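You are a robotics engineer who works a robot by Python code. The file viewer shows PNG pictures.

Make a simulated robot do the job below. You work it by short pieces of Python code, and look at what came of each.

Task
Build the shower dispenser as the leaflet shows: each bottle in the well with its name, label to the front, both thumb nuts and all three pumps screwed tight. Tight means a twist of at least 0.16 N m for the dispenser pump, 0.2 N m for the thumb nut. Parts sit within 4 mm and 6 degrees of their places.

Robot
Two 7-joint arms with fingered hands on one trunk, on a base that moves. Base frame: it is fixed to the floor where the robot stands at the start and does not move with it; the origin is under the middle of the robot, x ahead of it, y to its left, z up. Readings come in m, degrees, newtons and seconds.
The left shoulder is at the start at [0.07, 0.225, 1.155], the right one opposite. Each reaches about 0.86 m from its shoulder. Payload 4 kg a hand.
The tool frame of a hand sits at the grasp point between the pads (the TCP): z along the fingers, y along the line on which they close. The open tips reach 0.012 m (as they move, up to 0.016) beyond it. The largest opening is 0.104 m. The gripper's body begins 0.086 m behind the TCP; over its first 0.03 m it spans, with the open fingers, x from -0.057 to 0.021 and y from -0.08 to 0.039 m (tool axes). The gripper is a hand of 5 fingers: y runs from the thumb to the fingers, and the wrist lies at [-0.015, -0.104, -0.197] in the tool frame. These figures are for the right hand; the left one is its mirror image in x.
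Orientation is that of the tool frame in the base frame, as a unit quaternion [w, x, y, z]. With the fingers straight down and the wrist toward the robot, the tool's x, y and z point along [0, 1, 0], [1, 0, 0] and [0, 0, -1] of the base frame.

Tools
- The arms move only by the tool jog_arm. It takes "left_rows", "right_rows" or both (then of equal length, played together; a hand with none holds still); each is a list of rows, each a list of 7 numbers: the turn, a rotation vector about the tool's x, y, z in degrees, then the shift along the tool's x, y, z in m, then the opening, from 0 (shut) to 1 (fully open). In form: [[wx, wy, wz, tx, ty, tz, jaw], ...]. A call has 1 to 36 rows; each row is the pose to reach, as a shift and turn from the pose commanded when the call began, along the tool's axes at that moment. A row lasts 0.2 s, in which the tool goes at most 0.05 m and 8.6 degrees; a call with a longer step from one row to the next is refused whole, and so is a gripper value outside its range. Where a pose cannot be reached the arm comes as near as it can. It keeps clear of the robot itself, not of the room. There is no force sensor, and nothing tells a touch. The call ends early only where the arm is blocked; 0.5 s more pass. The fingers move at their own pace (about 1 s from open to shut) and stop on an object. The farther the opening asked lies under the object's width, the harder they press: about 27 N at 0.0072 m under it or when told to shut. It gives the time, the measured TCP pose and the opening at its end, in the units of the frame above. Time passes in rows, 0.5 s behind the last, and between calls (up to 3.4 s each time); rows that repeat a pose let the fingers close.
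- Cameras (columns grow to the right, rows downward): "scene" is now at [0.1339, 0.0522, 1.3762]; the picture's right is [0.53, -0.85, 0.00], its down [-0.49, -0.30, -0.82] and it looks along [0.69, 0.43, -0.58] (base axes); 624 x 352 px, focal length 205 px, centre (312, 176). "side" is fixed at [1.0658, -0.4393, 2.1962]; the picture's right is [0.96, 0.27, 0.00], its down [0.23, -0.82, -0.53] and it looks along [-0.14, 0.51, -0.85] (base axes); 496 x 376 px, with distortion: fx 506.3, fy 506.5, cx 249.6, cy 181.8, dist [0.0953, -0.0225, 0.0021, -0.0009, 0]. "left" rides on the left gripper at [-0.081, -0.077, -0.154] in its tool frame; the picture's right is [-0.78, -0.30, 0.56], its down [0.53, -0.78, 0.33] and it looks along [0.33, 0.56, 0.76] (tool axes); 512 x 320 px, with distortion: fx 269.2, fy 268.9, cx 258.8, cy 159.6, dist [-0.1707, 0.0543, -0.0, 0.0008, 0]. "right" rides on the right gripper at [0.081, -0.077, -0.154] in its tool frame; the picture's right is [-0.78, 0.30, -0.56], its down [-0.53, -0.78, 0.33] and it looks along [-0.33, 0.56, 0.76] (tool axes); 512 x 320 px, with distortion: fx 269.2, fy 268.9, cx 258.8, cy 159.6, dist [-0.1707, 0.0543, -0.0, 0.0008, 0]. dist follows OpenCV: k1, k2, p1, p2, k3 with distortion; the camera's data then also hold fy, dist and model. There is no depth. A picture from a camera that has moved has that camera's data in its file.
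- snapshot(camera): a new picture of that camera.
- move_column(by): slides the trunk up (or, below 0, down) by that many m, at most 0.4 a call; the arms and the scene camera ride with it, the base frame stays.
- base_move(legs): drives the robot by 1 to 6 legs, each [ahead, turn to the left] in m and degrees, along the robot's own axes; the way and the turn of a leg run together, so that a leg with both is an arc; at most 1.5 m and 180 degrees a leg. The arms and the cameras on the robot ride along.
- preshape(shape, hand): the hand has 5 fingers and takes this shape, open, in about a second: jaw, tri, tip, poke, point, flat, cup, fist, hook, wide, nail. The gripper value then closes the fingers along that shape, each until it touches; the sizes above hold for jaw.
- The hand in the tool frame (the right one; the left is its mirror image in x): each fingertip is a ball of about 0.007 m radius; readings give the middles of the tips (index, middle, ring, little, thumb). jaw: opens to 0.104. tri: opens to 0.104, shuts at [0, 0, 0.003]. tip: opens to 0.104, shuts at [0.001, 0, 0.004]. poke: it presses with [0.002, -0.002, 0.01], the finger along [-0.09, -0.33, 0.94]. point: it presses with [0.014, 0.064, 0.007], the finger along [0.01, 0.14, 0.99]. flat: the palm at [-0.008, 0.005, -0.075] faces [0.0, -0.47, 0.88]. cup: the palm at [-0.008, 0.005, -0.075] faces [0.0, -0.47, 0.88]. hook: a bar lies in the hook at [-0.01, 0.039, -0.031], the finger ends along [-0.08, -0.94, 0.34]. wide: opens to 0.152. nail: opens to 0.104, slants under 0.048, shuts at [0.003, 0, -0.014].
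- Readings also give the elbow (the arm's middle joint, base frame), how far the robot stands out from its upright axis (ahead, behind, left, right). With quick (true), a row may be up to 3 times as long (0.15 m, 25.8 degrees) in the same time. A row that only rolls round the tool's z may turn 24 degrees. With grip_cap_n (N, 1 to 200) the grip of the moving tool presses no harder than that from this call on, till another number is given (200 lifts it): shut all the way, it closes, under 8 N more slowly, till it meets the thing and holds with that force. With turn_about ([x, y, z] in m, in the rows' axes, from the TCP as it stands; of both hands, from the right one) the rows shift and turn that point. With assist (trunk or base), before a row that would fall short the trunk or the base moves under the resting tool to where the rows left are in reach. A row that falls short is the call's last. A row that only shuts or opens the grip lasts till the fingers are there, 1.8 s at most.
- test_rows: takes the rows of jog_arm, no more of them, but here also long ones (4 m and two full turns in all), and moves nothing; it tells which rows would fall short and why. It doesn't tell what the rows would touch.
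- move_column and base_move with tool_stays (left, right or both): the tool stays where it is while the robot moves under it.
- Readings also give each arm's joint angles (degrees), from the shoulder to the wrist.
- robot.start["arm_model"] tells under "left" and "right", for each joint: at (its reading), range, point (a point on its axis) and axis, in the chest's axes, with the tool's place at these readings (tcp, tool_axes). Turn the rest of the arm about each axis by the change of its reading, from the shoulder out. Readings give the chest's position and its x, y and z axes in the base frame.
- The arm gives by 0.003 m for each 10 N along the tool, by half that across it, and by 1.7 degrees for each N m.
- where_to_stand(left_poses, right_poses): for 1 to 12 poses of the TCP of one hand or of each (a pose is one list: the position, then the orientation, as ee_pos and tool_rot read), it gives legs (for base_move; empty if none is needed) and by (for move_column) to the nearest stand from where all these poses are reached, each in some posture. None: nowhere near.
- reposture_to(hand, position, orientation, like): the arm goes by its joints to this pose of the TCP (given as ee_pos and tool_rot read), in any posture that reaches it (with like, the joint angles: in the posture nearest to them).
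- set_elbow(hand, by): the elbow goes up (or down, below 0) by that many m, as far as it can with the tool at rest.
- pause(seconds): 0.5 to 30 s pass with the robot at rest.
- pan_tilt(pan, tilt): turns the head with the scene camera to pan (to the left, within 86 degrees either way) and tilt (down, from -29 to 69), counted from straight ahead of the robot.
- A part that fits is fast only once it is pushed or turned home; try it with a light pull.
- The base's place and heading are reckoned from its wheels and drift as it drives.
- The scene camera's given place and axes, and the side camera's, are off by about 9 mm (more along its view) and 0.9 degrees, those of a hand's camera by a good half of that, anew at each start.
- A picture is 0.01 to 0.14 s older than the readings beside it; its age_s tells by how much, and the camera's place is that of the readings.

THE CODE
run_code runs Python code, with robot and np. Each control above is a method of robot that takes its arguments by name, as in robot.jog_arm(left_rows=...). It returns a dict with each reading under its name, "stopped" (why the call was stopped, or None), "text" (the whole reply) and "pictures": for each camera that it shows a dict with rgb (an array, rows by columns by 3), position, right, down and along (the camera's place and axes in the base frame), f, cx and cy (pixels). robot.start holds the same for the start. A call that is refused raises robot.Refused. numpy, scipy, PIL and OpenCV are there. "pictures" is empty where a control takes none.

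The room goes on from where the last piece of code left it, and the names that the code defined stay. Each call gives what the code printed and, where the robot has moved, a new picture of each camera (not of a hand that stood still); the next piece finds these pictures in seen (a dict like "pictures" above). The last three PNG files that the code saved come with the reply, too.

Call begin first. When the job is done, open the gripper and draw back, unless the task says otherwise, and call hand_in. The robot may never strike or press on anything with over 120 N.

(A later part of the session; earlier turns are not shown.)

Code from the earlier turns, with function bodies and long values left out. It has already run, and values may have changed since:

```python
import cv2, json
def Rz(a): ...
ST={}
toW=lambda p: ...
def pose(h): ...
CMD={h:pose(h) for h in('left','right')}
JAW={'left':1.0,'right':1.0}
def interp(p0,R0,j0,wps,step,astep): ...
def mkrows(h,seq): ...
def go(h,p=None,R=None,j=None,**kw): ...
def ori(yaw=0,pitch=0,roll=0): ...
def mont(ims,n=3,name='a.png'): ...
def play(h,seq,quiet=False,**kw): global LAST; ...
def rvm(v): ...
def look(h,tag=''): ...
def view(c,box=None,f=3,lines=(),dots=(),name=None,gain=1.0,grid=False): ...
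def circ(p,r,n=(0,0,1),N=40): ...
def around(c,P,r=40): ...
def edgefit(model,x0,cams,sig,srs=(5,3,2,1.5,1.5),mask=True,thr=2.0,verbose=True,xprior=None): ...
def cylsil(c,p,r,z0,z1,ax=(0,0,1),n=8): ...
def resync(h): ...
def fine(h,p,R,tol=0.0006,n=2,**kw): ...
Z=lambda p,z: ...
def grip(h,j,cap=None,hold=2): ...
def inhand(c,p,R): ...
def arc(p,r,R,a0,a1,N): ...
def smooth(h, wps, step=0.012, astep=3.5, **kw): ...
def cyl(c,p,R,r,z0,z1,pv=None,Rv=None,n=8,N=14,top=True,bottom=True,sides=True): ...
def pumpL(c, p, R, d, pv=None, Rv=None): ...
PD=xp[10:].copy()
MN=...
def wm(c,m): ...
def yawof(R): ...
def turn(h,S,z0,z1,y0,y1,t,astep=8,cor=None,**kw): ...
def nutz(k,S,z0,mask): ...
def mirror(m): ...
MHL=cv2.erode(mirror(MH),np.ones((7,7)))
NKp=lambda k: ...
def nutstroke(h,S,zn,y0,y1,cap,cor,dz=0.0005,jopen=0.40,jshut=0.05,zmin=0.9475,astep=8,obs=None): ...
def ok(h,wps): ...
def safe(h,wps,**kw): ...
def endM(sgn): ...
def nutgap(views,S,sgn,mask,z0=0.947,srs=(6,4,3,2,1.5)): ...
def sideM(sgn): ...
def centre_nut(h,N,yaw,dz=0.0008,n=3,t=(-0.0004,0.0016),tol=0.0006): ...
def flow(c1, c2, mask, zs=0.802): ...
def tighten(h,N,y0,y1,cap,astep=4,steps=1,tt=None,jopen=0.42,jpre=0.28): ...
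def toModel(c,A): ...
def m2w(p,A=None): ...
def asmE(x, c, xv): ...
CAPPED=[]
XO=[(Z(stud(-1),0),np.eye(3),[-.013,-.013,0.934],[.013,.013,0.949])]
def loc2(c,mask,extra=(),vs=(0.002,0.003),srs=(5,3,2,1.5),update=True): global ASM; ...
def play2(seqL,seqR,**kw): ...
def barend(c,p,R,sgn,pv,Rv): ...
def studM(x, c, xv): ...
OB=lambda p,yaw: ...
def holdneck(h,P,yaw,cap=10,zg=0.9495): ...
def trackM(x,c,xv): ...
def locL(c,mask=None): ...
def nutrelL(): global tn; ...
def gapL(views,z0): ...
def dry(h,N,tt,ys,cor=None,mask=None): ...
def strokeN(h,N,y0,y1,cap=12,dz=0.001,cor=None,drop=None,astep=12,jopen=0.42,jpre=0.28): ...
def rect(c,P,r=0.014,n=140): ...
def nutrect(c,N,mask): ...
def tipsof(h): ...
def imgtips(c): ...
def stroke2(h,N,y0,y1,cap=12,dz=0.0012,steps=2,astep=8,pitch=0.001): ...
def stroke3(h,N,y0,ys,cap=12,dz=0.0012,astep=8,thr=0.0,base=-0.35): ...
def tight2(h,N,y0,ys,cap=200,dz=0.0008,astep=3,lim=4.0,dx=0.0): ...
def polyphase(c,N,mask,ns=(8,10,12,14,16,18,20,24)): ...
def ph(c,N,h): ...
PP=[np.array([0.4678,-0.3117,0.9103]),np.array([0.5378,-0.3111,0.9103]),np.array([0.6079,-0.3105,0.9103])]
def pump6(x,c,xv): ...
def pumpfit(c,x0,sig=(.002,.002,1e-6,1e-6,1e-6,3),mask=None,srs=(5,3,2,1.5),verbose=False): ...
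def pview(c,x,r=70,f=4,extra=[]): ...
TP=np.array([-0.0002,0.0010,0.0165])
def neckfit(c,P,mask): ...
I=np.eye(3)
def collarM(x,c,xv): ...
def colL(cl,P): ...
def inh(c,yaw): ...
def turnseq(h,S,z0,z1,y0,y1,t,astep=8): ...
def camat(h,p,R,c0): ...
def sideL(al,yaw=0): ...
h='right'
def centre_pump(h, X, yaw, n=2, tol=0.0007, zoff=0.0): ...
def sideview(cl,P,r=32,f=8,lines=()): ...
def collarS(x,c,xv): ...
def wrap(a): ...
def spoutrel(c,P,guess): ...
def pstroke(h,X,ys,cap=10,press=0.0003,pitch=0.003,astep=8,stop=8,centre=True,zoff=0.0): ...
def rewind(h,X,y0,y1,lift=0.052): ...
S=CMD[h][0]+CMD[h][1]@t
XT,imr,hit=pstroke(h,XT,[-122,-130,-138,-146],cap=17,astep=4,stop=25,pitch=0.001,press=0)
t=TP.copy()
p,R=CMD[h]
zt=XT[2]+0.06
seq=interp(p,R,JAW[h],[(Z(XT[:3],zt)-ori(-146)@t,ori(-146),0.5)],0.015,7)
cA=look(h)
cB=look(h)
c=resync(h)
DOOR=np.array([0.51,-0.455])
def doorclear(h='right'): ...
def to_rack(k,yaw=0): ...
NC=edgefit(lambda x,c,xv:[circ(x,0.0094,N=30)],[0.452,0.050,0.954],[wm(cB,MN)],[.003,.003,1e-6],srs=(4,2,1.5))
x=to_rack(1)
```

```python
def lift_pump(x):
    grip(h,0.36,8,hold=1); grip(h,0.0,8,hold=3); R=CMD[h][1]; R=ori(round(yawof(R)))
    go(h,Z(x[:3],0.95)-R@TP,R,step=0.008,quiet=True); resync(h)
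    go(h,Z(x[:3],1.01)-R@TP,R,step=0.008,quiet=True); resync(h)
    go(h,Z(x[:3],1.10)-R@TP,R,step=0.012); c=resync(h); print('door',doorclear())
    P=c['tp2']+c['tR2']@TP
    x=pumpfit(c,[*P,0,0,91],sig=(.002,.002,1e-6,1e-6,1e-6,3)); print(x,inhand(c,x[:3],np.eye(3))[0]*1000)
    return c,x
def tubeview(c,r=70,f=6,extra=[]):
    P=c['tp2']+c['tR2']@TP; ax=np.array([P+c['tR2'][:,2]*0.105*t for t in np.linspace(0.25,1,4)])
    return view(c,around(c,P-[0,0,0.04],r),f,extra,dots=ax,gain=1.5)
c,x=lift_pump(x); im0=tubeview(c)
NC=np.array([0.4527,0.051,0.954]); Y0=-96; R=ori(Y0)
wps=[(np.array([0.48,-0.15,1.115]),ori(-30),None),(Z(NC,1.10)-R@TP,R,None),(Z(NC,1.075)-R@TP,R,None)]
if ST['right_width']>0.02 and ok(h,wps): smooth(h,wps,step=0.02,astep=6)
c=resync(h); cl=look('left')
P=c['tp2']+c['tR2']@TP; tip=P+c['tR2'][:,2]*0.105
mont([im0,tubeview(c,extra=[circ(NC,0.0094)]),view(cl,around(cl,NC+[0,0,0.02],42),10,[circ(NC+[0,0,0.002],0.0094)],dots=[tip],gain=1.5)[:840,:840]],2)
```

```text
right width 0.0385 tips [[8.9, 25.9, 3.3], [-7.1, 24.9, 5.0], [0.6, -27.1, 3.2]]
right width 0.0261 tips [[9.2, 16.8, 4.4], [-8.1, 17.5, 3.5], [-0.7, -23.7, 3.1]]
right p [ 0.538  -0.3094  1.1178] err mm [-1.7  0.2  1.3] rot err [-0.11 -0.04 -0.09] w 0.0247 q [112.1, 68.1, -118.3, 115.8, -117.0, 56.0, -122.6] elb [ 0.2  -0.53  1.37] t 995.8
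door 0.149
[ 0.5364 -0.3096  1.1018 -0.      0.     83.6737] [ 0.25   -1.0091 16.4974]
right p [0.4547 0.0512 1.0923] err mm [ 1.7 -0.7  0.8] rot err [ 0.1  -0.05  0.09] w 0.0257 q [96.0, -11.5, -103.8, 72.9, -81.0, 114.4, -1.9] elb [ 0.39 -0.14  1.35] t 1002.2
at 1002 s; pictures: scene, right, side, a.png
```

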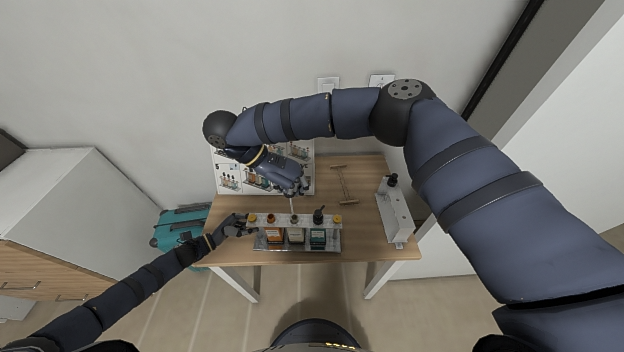

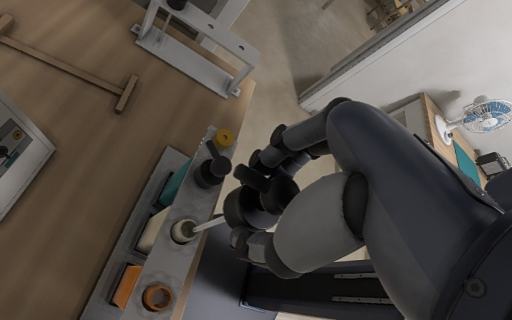

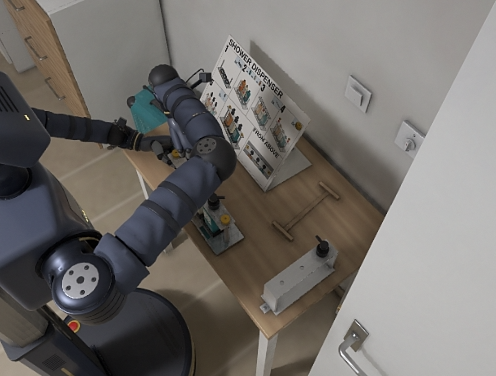

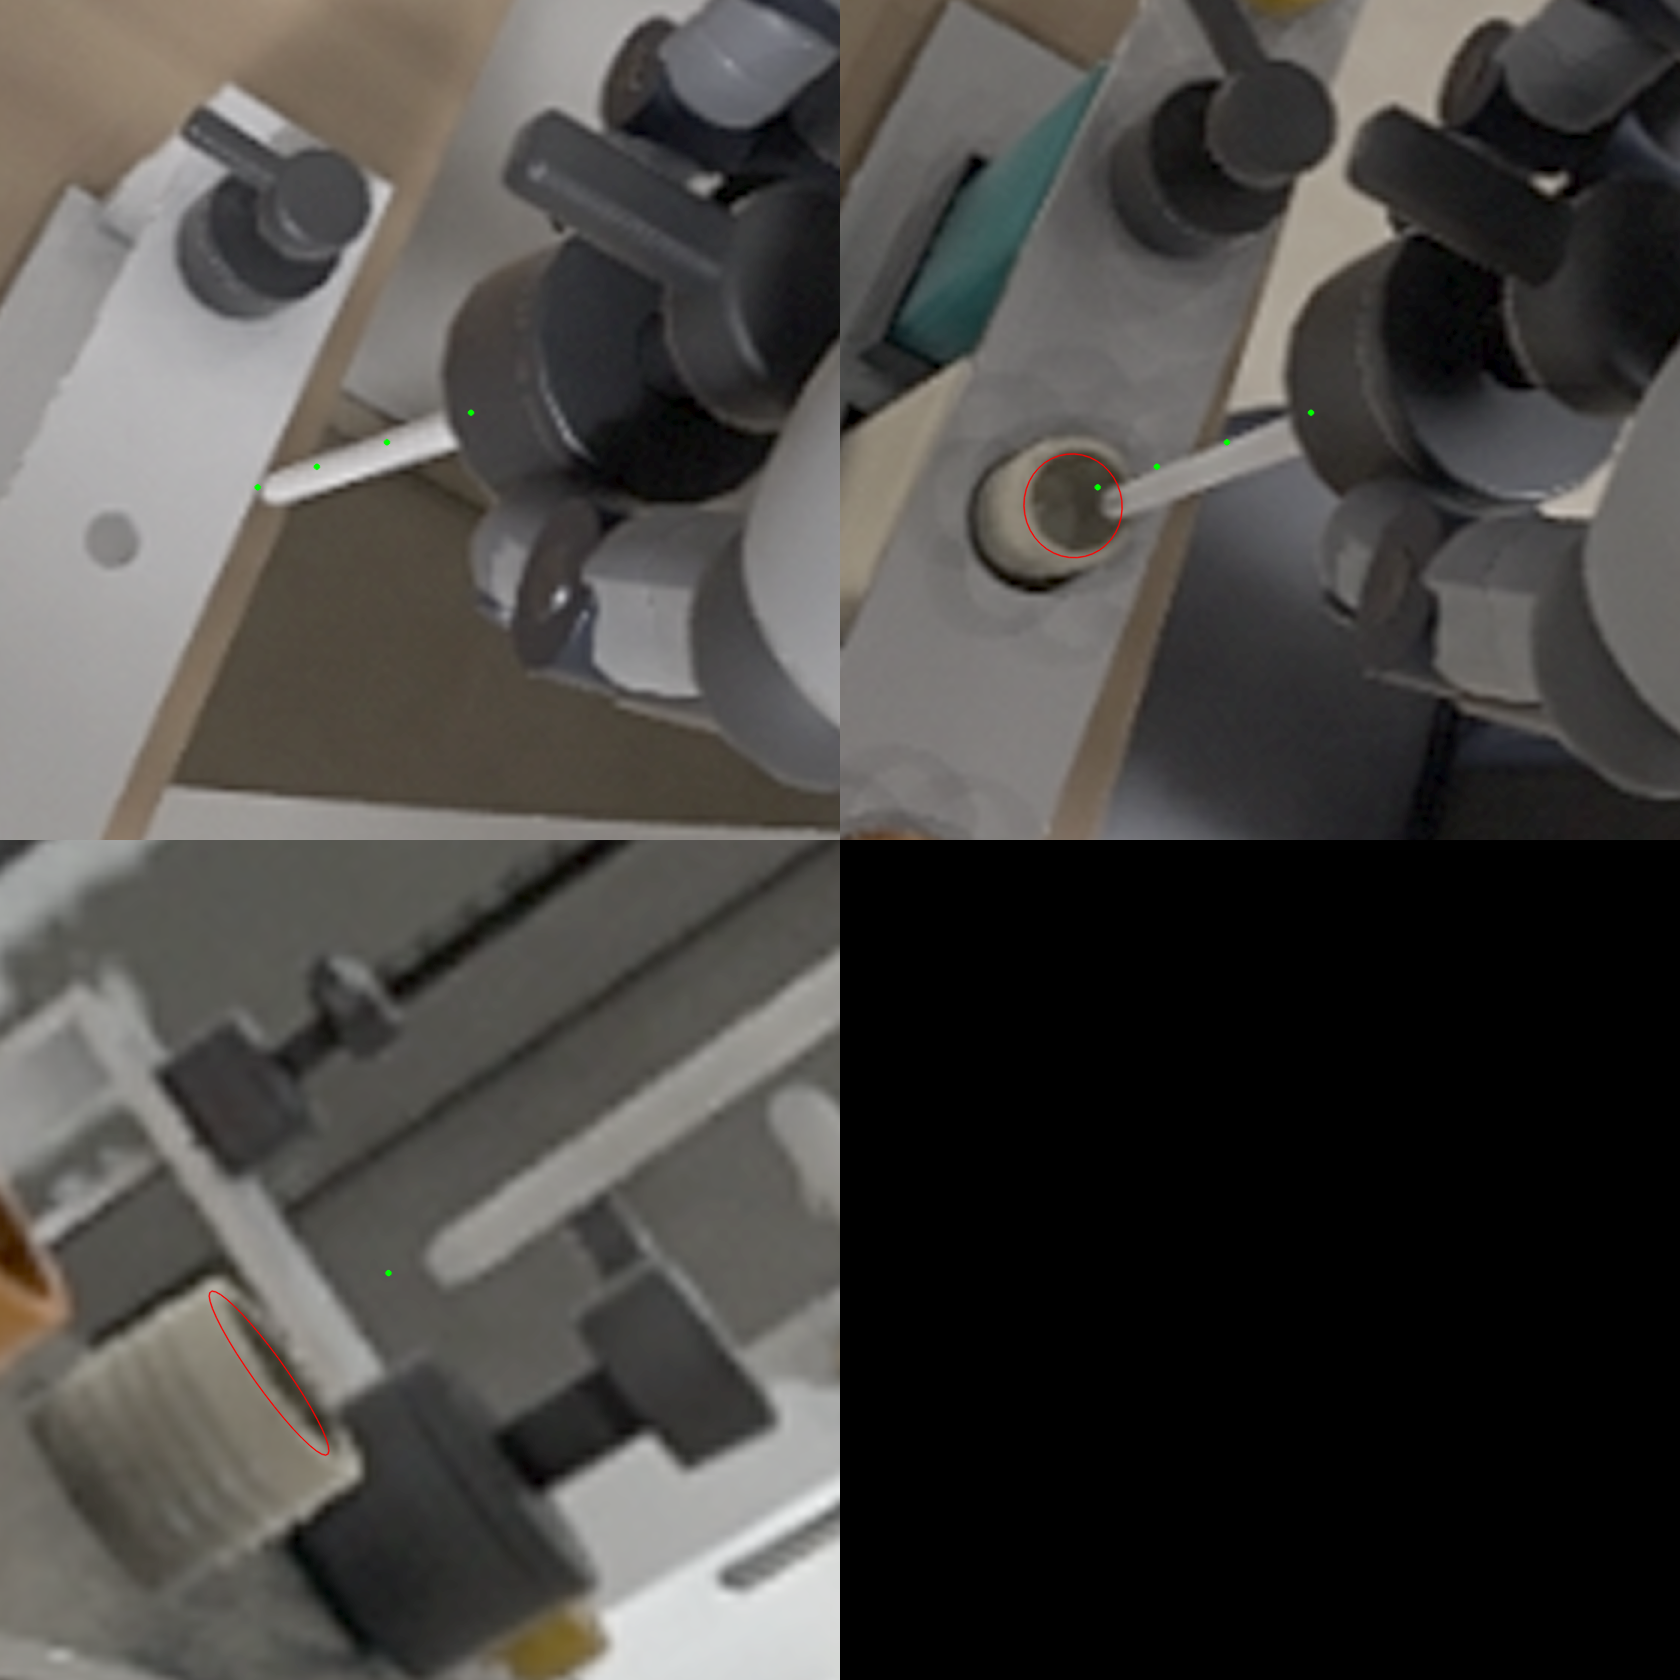

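```python
def pumpT(x,c,xv):
    f=lambda x: rvm(np.radians([x[3],x[4],0]))@Rz(x[5]); R=f(x)
    if c['cam']=='right': return pumpL(c,x[:3],R,PD,xv[:3],f(xv))+cylsil(c,x[:3],x[6],-0.098,-0.04,R[:,2],16)
    return cylsil(c,x[:3],x[6],-0.098,-0.01,R[:,2],16)
x=edgefit(pumpT,[*P,0,0,Y0+88,0.0026],[wm(c,MN),wm(cl,MHL)],(.002,.002,.001,3,3,4,.0004),srs=(5,3,2,1.5))
Rp=rvm(np.radians([x[3],x[4],0]))@Rz(x[5]); print('in hand',inhand(c,x[:3],Rp)[0]*1000,'tip',x[:3]-Rp[:,2]*0.102)
print('neck R',edgefit(lambda x,c,xv:[circ(x,0.0094,N=30)],NC+[0,0,0],[wm(c,MN)],[.002,.002,1e-6],srs=(2,1.5)))
mont([view(c,around(c,P-[0,0,0.02],70),6,pumpT(x,c,x),gain=1.6),view(cl,around(cl,P-[0,0,0.05],70),6,pumpT(x,cl,x)+cyl(cl,x[:3],Rp,PD[0],0,PD[1]),gain=1.6)],2)
```

```text
fit [ 0.4545  0.0517  1.0745  0.732   1.5965 -1.8881  0.0025] n 112 rms px 0.32
in hand [-0.3392 -0.3784 17.3764] tip [0.4517 0.053  0.9725]
fit [0.4519 0.0497 0.954 ] n 30 rms px 0.34
neck R [0.4519 0.0497 0.954 ]
at 1002 s; pictures: a.png
```

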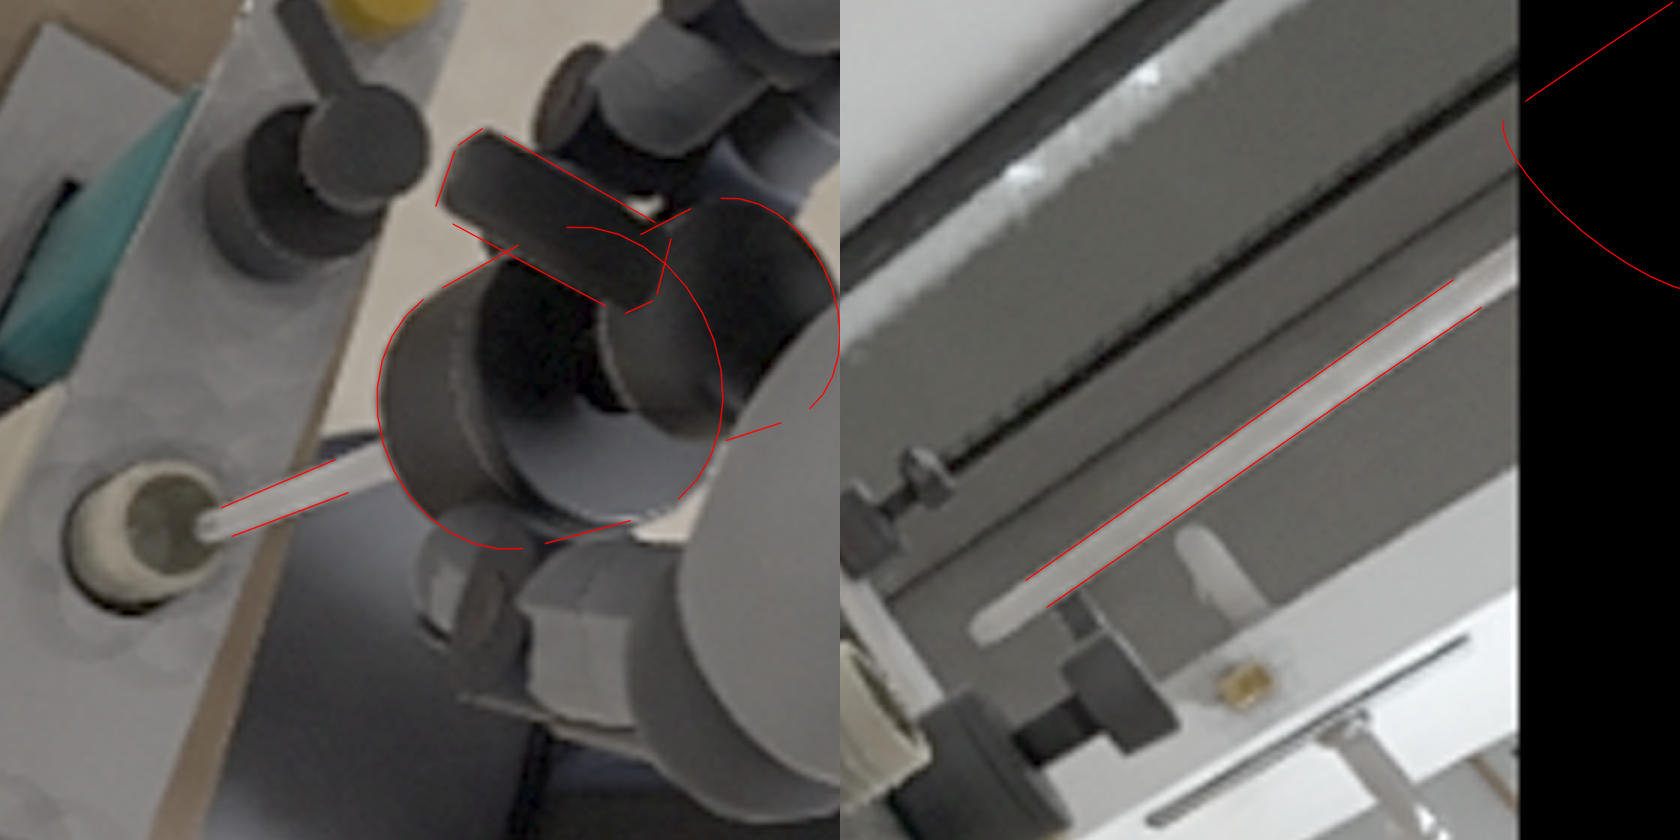

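```python
Tp,TR=inhand(c,x[:3],Rp)
def handfor(P,sp): 
    R=Rz(sp)@TR.T; return P-R@Tp,R
NCr=np.array([0.4522,0.0502,0.954]); SP=-4
go(h,*handfor(Z(NCr,1.068),SP),step=0.005,quiet=True); c1=resync(h); cl1=look('left')
go(h,*handfor(Z(NCr,1.03),SP),step=0.008,quiet=True); c2=resync(h)
go(h,*handfor(Z(NCr,0.98),SP),step=0.008,quiet=True); resync(h)
go(h,*handfor(Z(NCr,0.962),SP),step=0.005); c=resync(h); cl=look('left')
P=c['tp2']+c['tR2']@Tp; print(P)
def two(c,cl,N,P,dzl=0.002):
    return [view(c,around(c,N,50),7,cyl(c,Z(N,0.933),I,0.012,0,0.021)+[(l,1) for l in cyl(c,P,I,PD[0],0,PD[1])],gain=1.6),view(cl,around(cl,N,35),10,cyl(cl,Z(N,0.933+dzl),I,0.012,0,0.021)+[(l,1) for l in cyl(cl,P+[0,0,dzl],I,PD[0],0,PD[1])],gain=1.6)]
mont(two(c,cl,NCr,P),2)
```

```text
right p [0.4508 0.0499 0.9802] err mm [-1.2 -0.1  0.8] rot err [-0.01  0.34  0.03] w 0.0277 q [78.4, -12.9, -104.0, 66.7, -97.7, 112.9, -0.1] elb [ 0.38 -0.14  1.26] t 1007.4
[0.4511 0.0498 0.9626]
at 1007 s; pictures: scene, right, side, a.png
```

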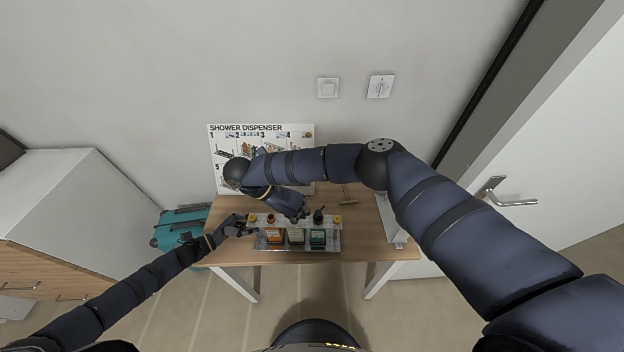

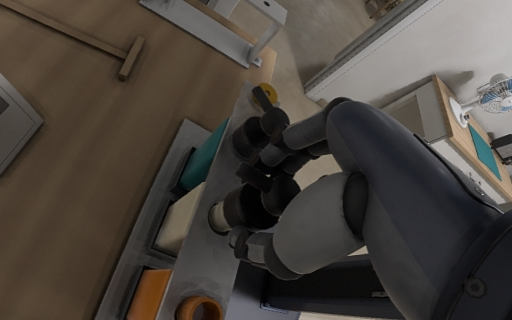

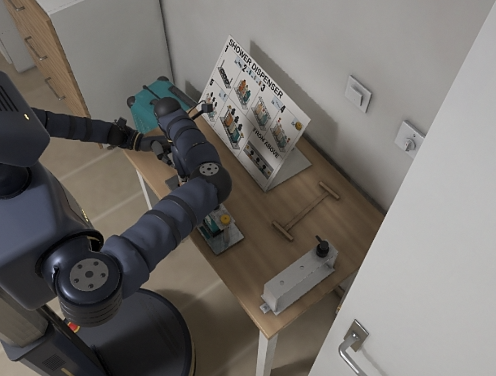

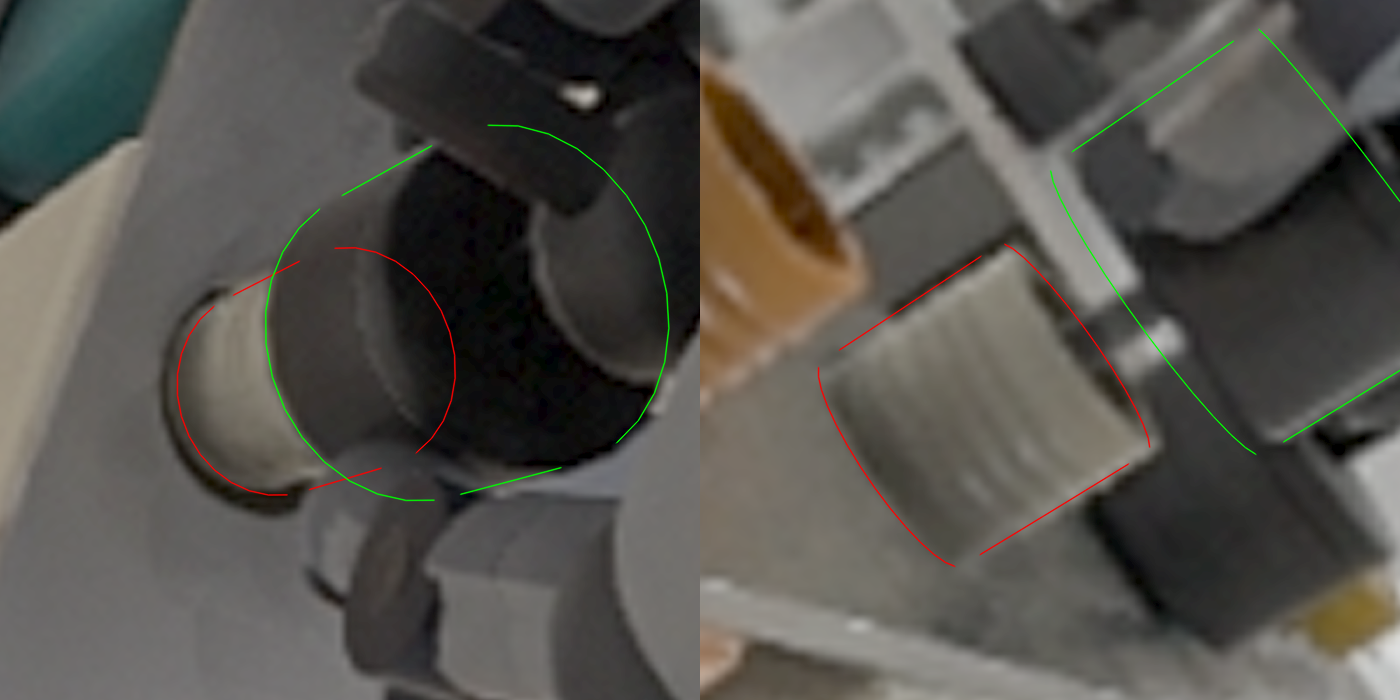

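```python
def colz(cl,N,z0,sr=(6,4,2,1.5)):
    def m(x,c,xv):
        e=c['position']-xv[:3]; a=np.degrees(np.arctan2(e[1],e[0])); return [arc(x[:3],PD[0],I,a-25,a+35,16)]
    x=edgefit(m,Z(N,z0),[wm(cl,MHL)],(1e-6,1e-6,.004),srs=sr,verbose=False); return x[2],m(x,cl,x)
NCr=np.array([0.4517,0.0502,0.954]); ims=[]; zp=None; off=0.005
for k in range(9):
    zt=(CMD[h][0]+CMD[h][1]@Tp)[2]-(0.004 if k<4 else 0.0025)
    go(h,*handfor(Z(NCr,zt),SP),step=0.004,quiet=True); c=resync(h); cl=look('left'); P=c['tp2']+c['tR2']@Tp
    z,L=colz(cl,NCr,P[2]+off); print(round(zt,4),'hand',P,'left cam z',round(z,4),'w',ST['right_width'],tipsof(h))
    ims.append(view(cl,around(cl,NCr,30),6,L,gain=1.6))
    if k>1: off=z-P[2]
    if k>2 and zp-z<0.0008: break
    zp=z
mont(ims,4)
```

```text
0.9586 hand [0.4516 0.0513 0.959 ] left cam z 0.9633 w 0.0277 [[9.2, 16.8, 4.4], [-9.1, 17.6, 3.8], [-0.4, -23.6, 2.4]]
0.955 hand [0.4528 0.0496 0.9535] left cam z 0.958 w 0.027 [[9.2, 16.8, 4.4], [-9.1, 17.6, 3.8], [0.2, -25.1, 2.8]]
0.9495 hand [0.4518 0.0508 0.9511] left cam z 0.9547 w 0.027 [[9.2, 16.8, 4.4], [-9.1, 17.6, 3.8], [0.2, -25.1, 2.8]]
0.9471 hand [0.45   0.0505 0.948 ] left cam z 0.9512 w 0.0269 [[9.2, 16.8, 4.4], [-9.1, 17.6, 3.8], [0.2, -25.1, 2.8]]
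0.9455 hand [0.4523 0.0493 0.9446] left cam z 0.9475 w 0.0269 [[9.2, 16.8, 4.4], [-9.1, 17.6, 3.8], [0.2, -25.1, 2.8]]
0.9421 hand [0.4519 0.051  0.942 ] left cam z 0.9456 w 0.0269 [[9.2, 16.8, 4.4], [-9.1, 17.6, 3.8], [0.2, -25.1, 2.8]]
0.9395 hand [0.4522 0.0492 0.9405] left cam z 0.9456 w 0.0261 [[9.2, 16.8, 4.4], [-9.1, 17.6, 3.8], [0.3, -24.2, 3.0]]
at 1012 s; pictures: scene, right, side, a.png
```

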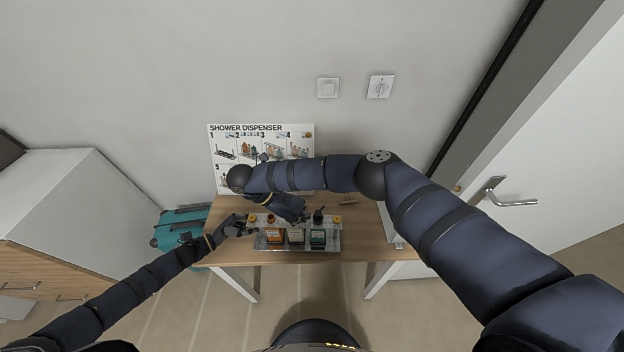

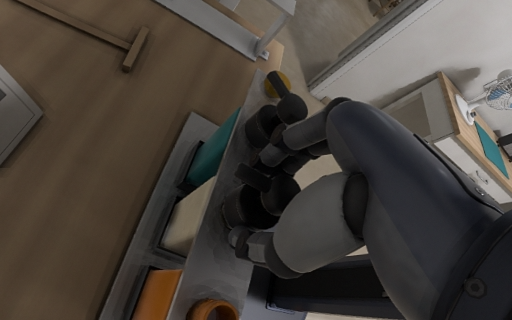

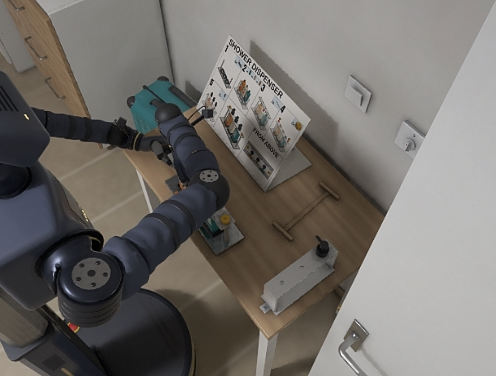

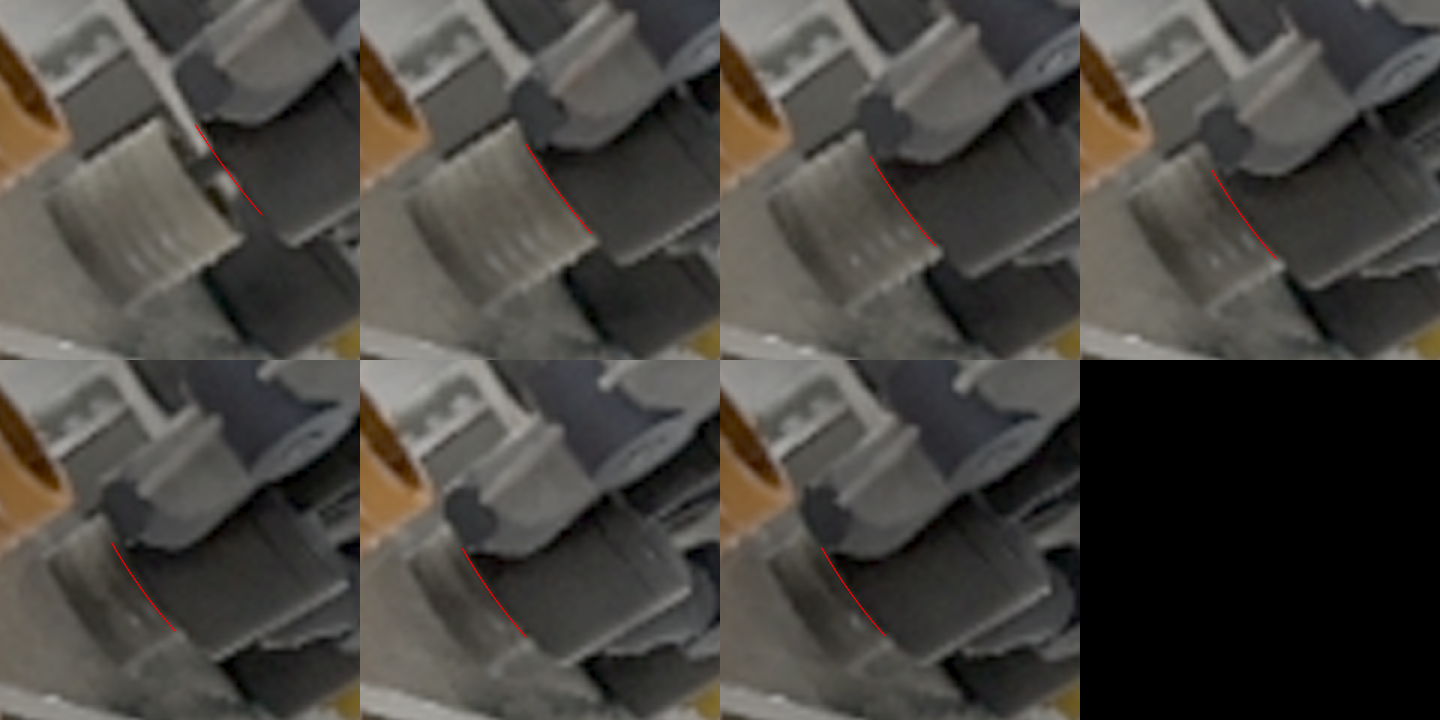

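```python
p,R=CMD[h]; go(h,p+[0,0,0.001],R,quiet=True); grip(h,0.5,hold=2)
XC=np.array([0.4517,0.0502,0.9432,0,0,SP])
XC,c,t=centre_pump(h,XC,-95); SC0=XC[5]; im0=pview(c,XC,r=60,f=3)
S=CMD[h][0]+CMD[h][1]@t
seq=turnseq(h,S,S[2],S[2],-95,-275,t,8); print(robot.test_rows(right_rows=mkrows(h,seq[:21]))['text'].split('\n')[0])
XC,imr,hit=pstroke(h,XC,[-95,-140,-185,-230,-272],press=0.001)
cl=look('left'); print(colz(cl,NCr,0.944)[0])
mont([im0]+imr+[cv2.resize(sideview(cl,XC[:3]),(360,360))],4)
```

```text
right width 0.0521 tips [[9.1, 32.3, 4.3], [-8.5, 32.9, 4.0], [-0.4, -34.3, 3.4]]
centred err [-0.1 -1.9 -1.6] X [ 0.4514  0.0517  0.9432 -8.4527]
every row is in reach
centred err [ 0.1  0.3 -0.1] X [ 0.4516  0.0511  0.9432 -8.2478]
 closed rel 87.0 lag -0.02 [[9.4, 19.9, 4.6], [-9.8, 20.6, 2.8], [0.6, -20.1, 2.6]]
  -140 err [ 0.5 -0.1  1.2] lag -0.06 rel 95.5 spout -44.5 [[9.4, 19.9, 4.6], [-8.6, 21.3, 4.3], [1.6, -21.0, 3.0]]
 open: X [0.4521 0.0507 0.9429] spout -45.5 spring [-0.32  0.2  -0.13] [0.09 0.01 0.16] q [70.7, -13.0, -93.1, 48.9, -90.1, 112.7, 25.3] t 1022.7
0.9449898099873566
at 1023 s; pictures: scene, right, side, a.png
```

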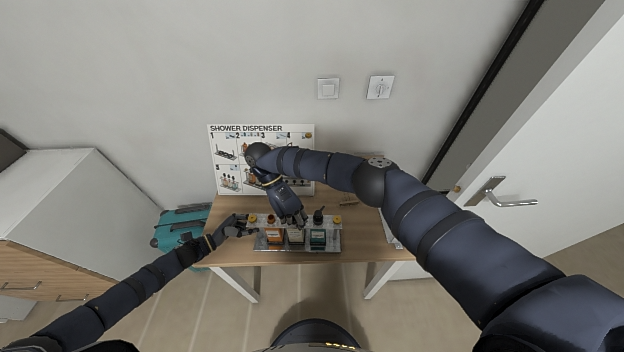

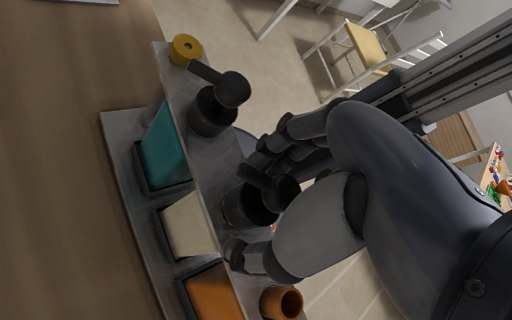

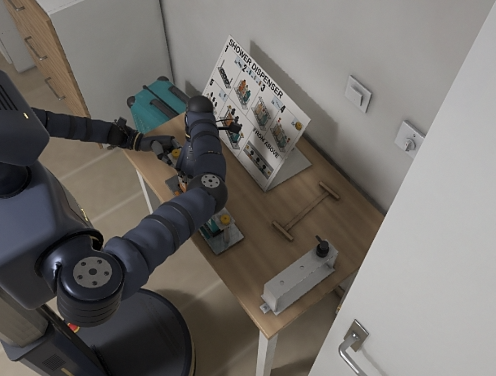

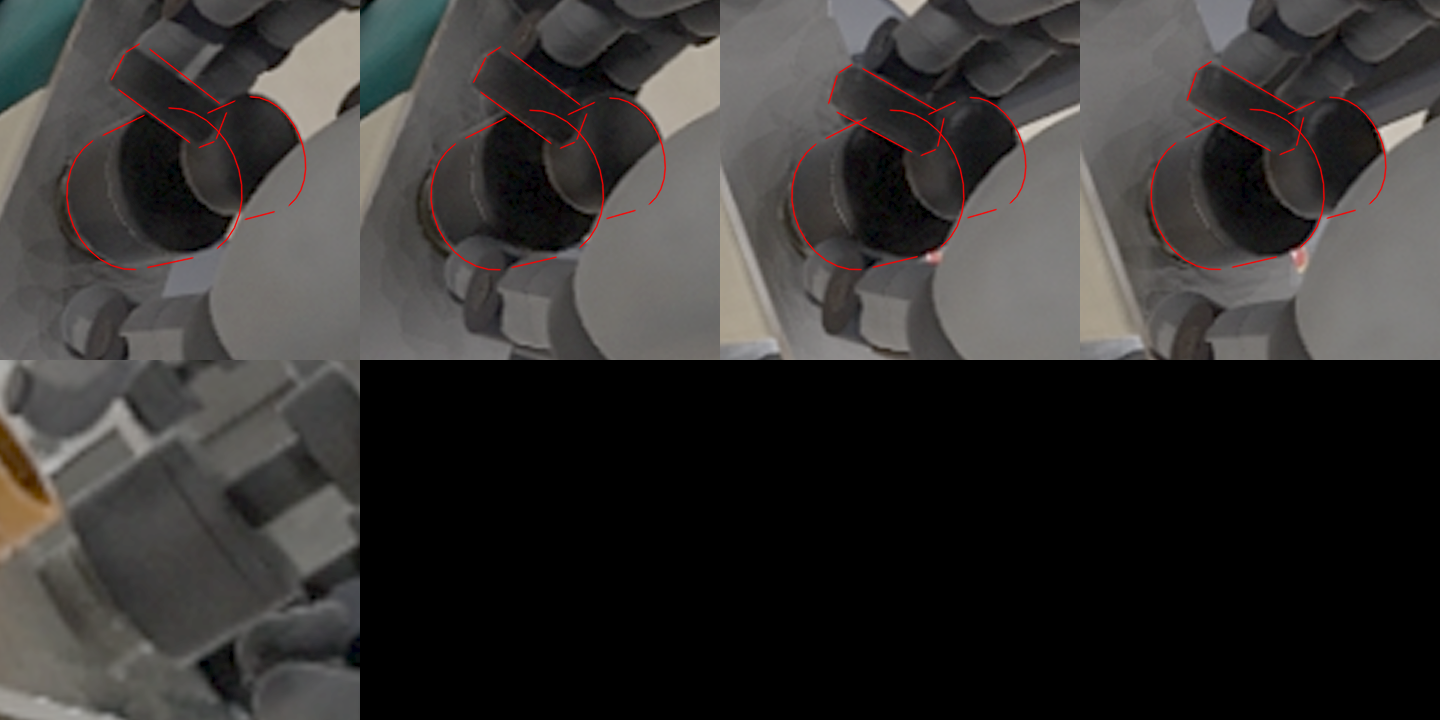

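```python
XC,imr,hit=pstroke(h,XC,[-140,-185,-230,-274],stop=14)
cl=look('left'); print(colz(cl,NCr,0.944)[0],hit)
ims=imr[-2:]
if not hit:
    rewind(h,XC,-274,55); XC[5]=wrap(XC[5]-55)+55
    cl=look('left'); print('z',colz(cl,NCr,0.9435)[0])
    XC,imr,hit=pstroke(h,XC,list(range(55,-276,-55)),stop=14); ims+=imr[-2:]
    cl=look('left')
mont(ims+[cv2.resize(sideview(cl,XC[:3]),(360,360))],5)
```

```text
centred err [ 0.3 -0.5 -1.1] X [  0.4533   0.0505   0.9429 -46.0554]
 closed rel 95.6 lag -0.41 [[8.1, 16.1, 4.3], [-9.3, 19.2, 3.5], [0.3, -21.9, 2.9]]
  -185 err [-1.9  0.4  0.8] lag -0.26 rel 101.4 spout -83.6 [[8.1, 16.1, 4.3], [-9.3, 19.2, 3.5], [-0.7, -21.6, 2.5]]
  -230 err [-2.1 -0.1  1. ] lag -0.08 rel 101.6 spout -128.4 [[8.1, 16.1, 4.3], [-9.3, 19.2, 3.5], [-0.1, -21.3, 3.2]]
  -274 err [-2.   0.9  1.1] lag 0.21 rel 103.1 spout -170.9 [[8.1, 16.1, 4.3], [-9.3, 19.2, 3.5], [-0.1, -21.3, 3.2]]
 open: X [0.452  0.0525 0.9419] spout -175.0 spring [ 0.16 -0.68  0.49] [-0.12 -0.09  0.01] q [61.7, 24.0, -84.4, 96.2, -104.7, 51.0, 160.8] t 1033.2
0.9445011917259711 False
z 0.9440537910047765
centred err [ 0.1 -0.1  0.1] X [  0.4516   0.0515   0.9419 185.2755]
 closed rel 130.8 lag -0.25 [[9.5, 17.9, 3.7], [-7.9, 18.7, 3.3], [-0.5, -22.7, 3.1]]
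  0 err [0.6 0.9 0.4] lag 0.07 rel 129.9 spout 129.9 [[9.5, 17.9, 3.7], [-9.1, 17.5, 4.5], [-0.5, -22.7, 3.1]]
  -55 err [1.  0.5 0.4] lag -0.19 rel 130.7 spout 75.7 [[9.5, 17.9, 3.7], [-9.6, 19.0, 4.2], [0.0, -21.9, 2.8]]
  -110 err [-0.   1.   0.4] lag 0.07 rel 132.3 spout 22.3 [[9.0, 18.7, 4.9], [-9.6, 19.0, 4.2], [0.9, -22.2, 3.6]]
  -165 err [0.7 0.6 1.4] lag -0.14 rel 129.6 spout -35.4 [[9.4, 19.3, 3.7], [-9.6, 17.5, 3.5], [0.9, -22.2, 3.6]]
  -220 err [-1.2  0.4  1.3] lag -0.06 rel 133.0 spout -87.0 [[9.1, 18.3, 4.0], [-9.6, 17.5, 3.5], [0.0, -23.4, 4.2]]
  -275 err [-0.7  0.9  0.9] lag 0.2 rel 131.3 spout -143.7 [[9.1, 18.3, 4.0], [-9.6, 17.5, 3.5], [0.0, -23.4, 4.2]]
 open: X [0.4504 0.0513 0.9391] spout -142.8 spring [-0.03 -0.22 -0.88] [-0.11  0.07 -0.05] q [65.8, 23.7, -90.3, 96.4, -104.3, 47.0, 164.7] t 1059.3
at 1059 s; pictures: scene, right, side, a.png
```

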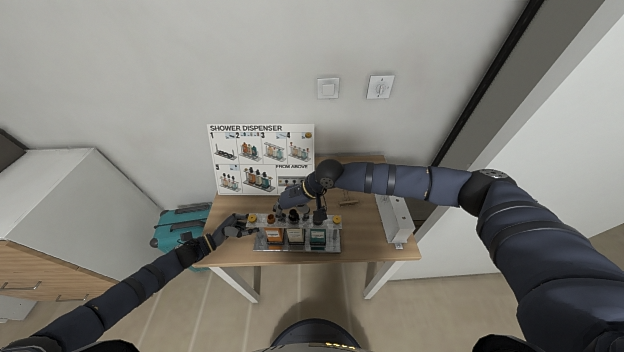

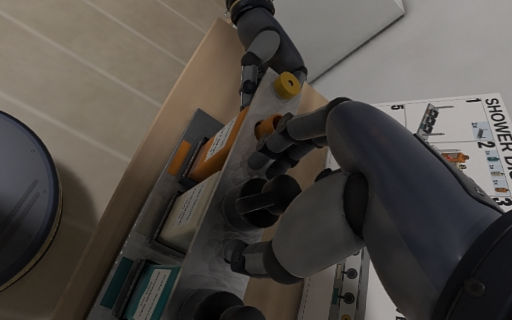

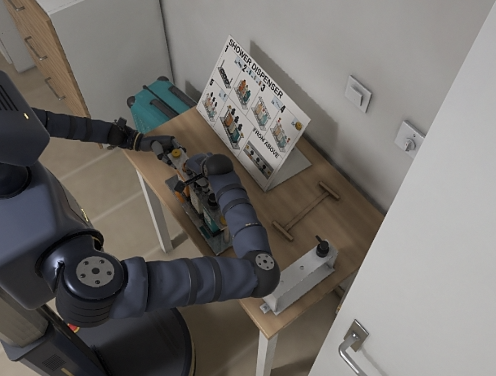

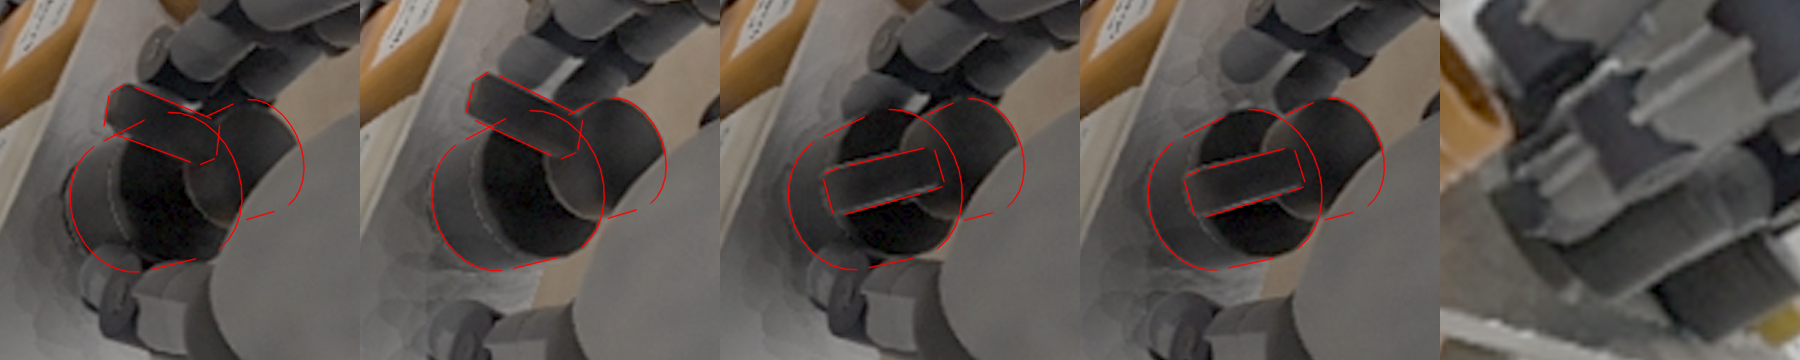

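```python
def swing(h,y0,y1):
    t=TP*[1 if h=='right' else -1,1,1]; resync(h); S=CMD[h][0]+CMD[h][1]@t; return turn(h,S,S[2],S[2],y0,y1,t,astep=12,quiet=True)
swing(h,-275,-225)
XC,imr,hit=pstroke(h,XC,[-225,-274],stop=14)
rewind(h,XC,-274,55); XC[5]=wrap(XC[5]-55)+55
cl=look('left'); print('z',colz(cl,NCr,0.9415)[0])
XC,imr,hit=pstroke(h,XC,[55,0,-55,-110,-140,-170,-200,-230,-255],stop=10)
cl=look('left')
mont(imr[-3:]+[cv2.resize(sideview(cl,XC[:3]),(360,360))],4)
```

```text
centred err [-0.2 -0.3  0.5] X [   0.4498    0.0521    0.9391 -143.1182]
 closed rel 83.3 lag 0.04 [[8.7, 17.9, 4.3], [-8.8, 18.9, 4.2], [0.0, -23.6, 4.0]]
  -274 err [0.7 1.  0.3] lag -0.32 rel 82.4 spout 168.4 [[9.5, 18.0, 5.7], [-8.8, 18.9, 4.2], [-0.1, -22.2, 3.2]]
 open: X [0.4523 0.0513 0.9387] spout -194.1 spring [ 0.02  0.41 -1.14] [-0.12  0.07  0.14] q [66.3, 23.9, -91.3, 96.6, -103.7, 45.8, 164.0] t 1067.9
z 0.9366636208596879
centred err [ 0.6 -0.4  0. ] X [  0.4522   0.0531   0.9387 169.23  ]
 closed rel 115.5 lag -0.08 [[8.8, 20.1, 4.3], [-9.1, 19.4, 3.4], [0.0, -22.4, 3.3]]
  0 err [-0.  -0.   0.2] lag 0.03 rel 119.3 spout 119.3 [[9.6, 18.5, 4.6], [-8.8, 19.2, 4.4], [-1.2, -20.8, 3.4]]
  -55 err [-0.2 -1.5  0.5] lag 0.08 rel 119.9 spout 64.9 [[9.6, 20.4, 4.5], [-8.8, 19.2, 4.4], [0.1, -21.1, 2.7]]
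  -110 err [-0.3 -0.4  1.2] lag -0.17 rel 119.4 spout 9.4 [[8.1, 19.5, 3.8], [-8.8, 19.2, 4.4], [0.1, -21.1, 2.7]]
  -140 err [-0.3 -1.4  1. ] lag 0.26 rel 120.8 spout -19.2 [[8.1, 19.5, 3.8], [-8.1, 20.1, 4.3], [-1.0, -20.8, 2.7]]
  -170 err [ 0.5 -1.   0.3] lag -0.01 rel 120.4 spout -49.6 [[9.1, 19.9, 3.8], [-8.1, 19.1, 3.4], [-0.2, -20.4, 3.4]]
  -200 err [-0.5 -1.3  0.6] lag 0.08 rel 120.4 spout -79.6 [[9.1, 19.9, 3.8], [-8.1, 19.1, 3.4], [-0.2, -20.4, 3.4]]
  -230 err [-0.1 -1.8  0.6] lag -0.13 rel 120.5 spout -109.5 [[9.1, 19.9, 3.8], [-9.5, 19.2, 2.9], [-0.2, -20.4, 3.4]]
  -255 err [-0.7 -0.5  0.2] lag 0.01 rel 120.3 spout -134.7 [[9.1, 19.9, 3.8], [-8.5, 18.1, 3.2], [-0.2, -20.4, 3.4]]
 open: X [0.4506 0.0527 0.9362] spout -132.6 spring [-0.09 -0.15 -0.74] [-0.04 -0.02  0.17] q [65.3, 19.9, -87.1, 87.0, -86.8, 55.8, 132.9] t 1093.4
at 1093 s; pictures: scene, right, side, a.png
```

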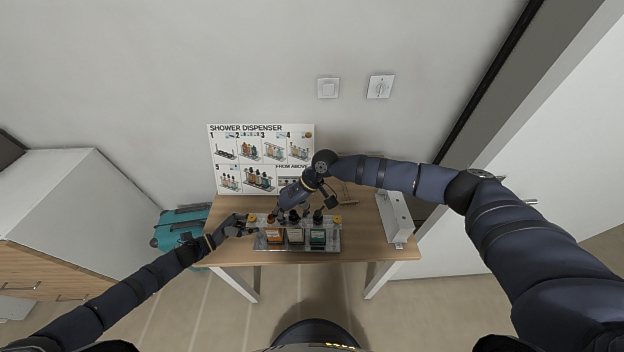

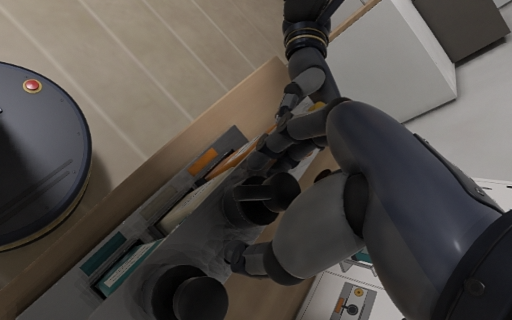

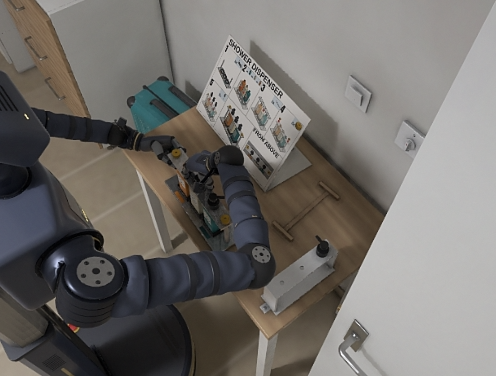

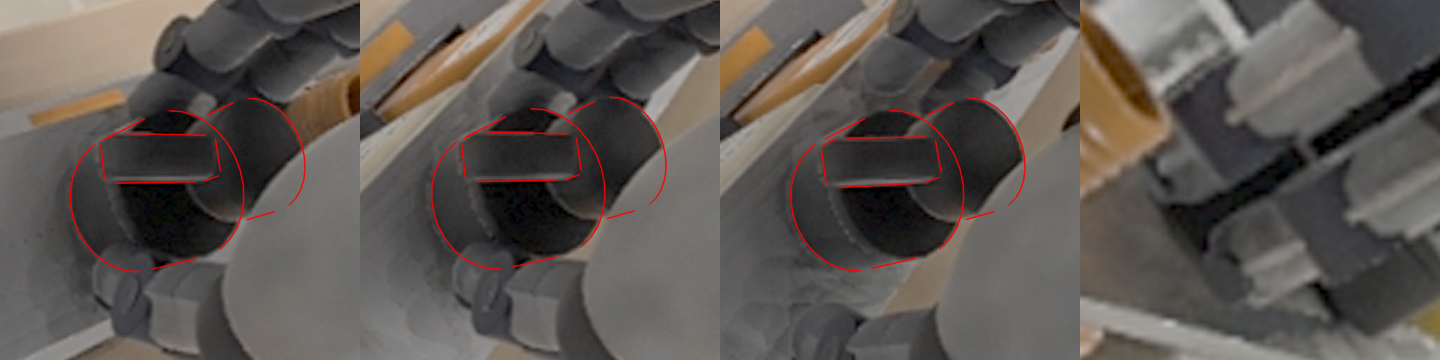

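```python
swing(h,-255,-216)
XC,imr,hit=pstroke(h,XC,[-216,-230,-240,-250,-260,-270],stop=7,astep=5)
mont(imr,4)
```

```text
centred err [-0.2  0.5 -0.7] X [   0.4499    0.0517    0.9362 -133.2826]
 closed rel 80.1 lag 0.02 [[8.2, 18.9, 4.6], [-8.7, 19.0, 3.9], [-0.2, -23.1, 3.7]]
  -230 err [1.8 1.3 0.2] lag -0.13 rel 82.4 spout -147.6 [[8.8, 17.9, 3.1], [-8.4, 18.5, 3.6], [-0.2, -23.1, 3.7]]
  -240 err [ 1.8  1.5 -0.9] lag 0.03 rel 82.1 spout -157.9 [[8.8, 17.9, 3.1], [-8.4, 18.5, 3.6], [-0.2, -23.1, 3.7]]
  -250 err [ 1.7  0.8 -0.2] lag -0.32 rel 82.0 spout -168.0 [[8.8, 18.2, 5.0], [-7.8, 18.0, 4.2], [-1.4, -22.7, 3.1]]
  -260 err [ 1.4  1.4 -0.9] lag 0.09 rel 82.4 spout -177.6 [[9.3, 17.1, 2.9], [-9.1, 17.6, 4.2], [0.0, -23.1, 2.6]]
  -270 err [ 1.4  1.7 -0.8] lag -0.12 rel 82.0 spout 172.0 [[9.3, 17.1, 2.9], [-9.0, 17.3, 4.6], [0.0, -23.1, 2.6]]
 open: X [0.4515 0.052  0.9357] spout -189.1 spring [-0.23 -0.24  0.08] [ 0.05  0.01 -0.04] q [65.3, 23.0, -89.6, 94.2, -99.4, 47.9, 156.3] t 1105.0
at 1105 s; pictures: scene, right, side, a.png
```

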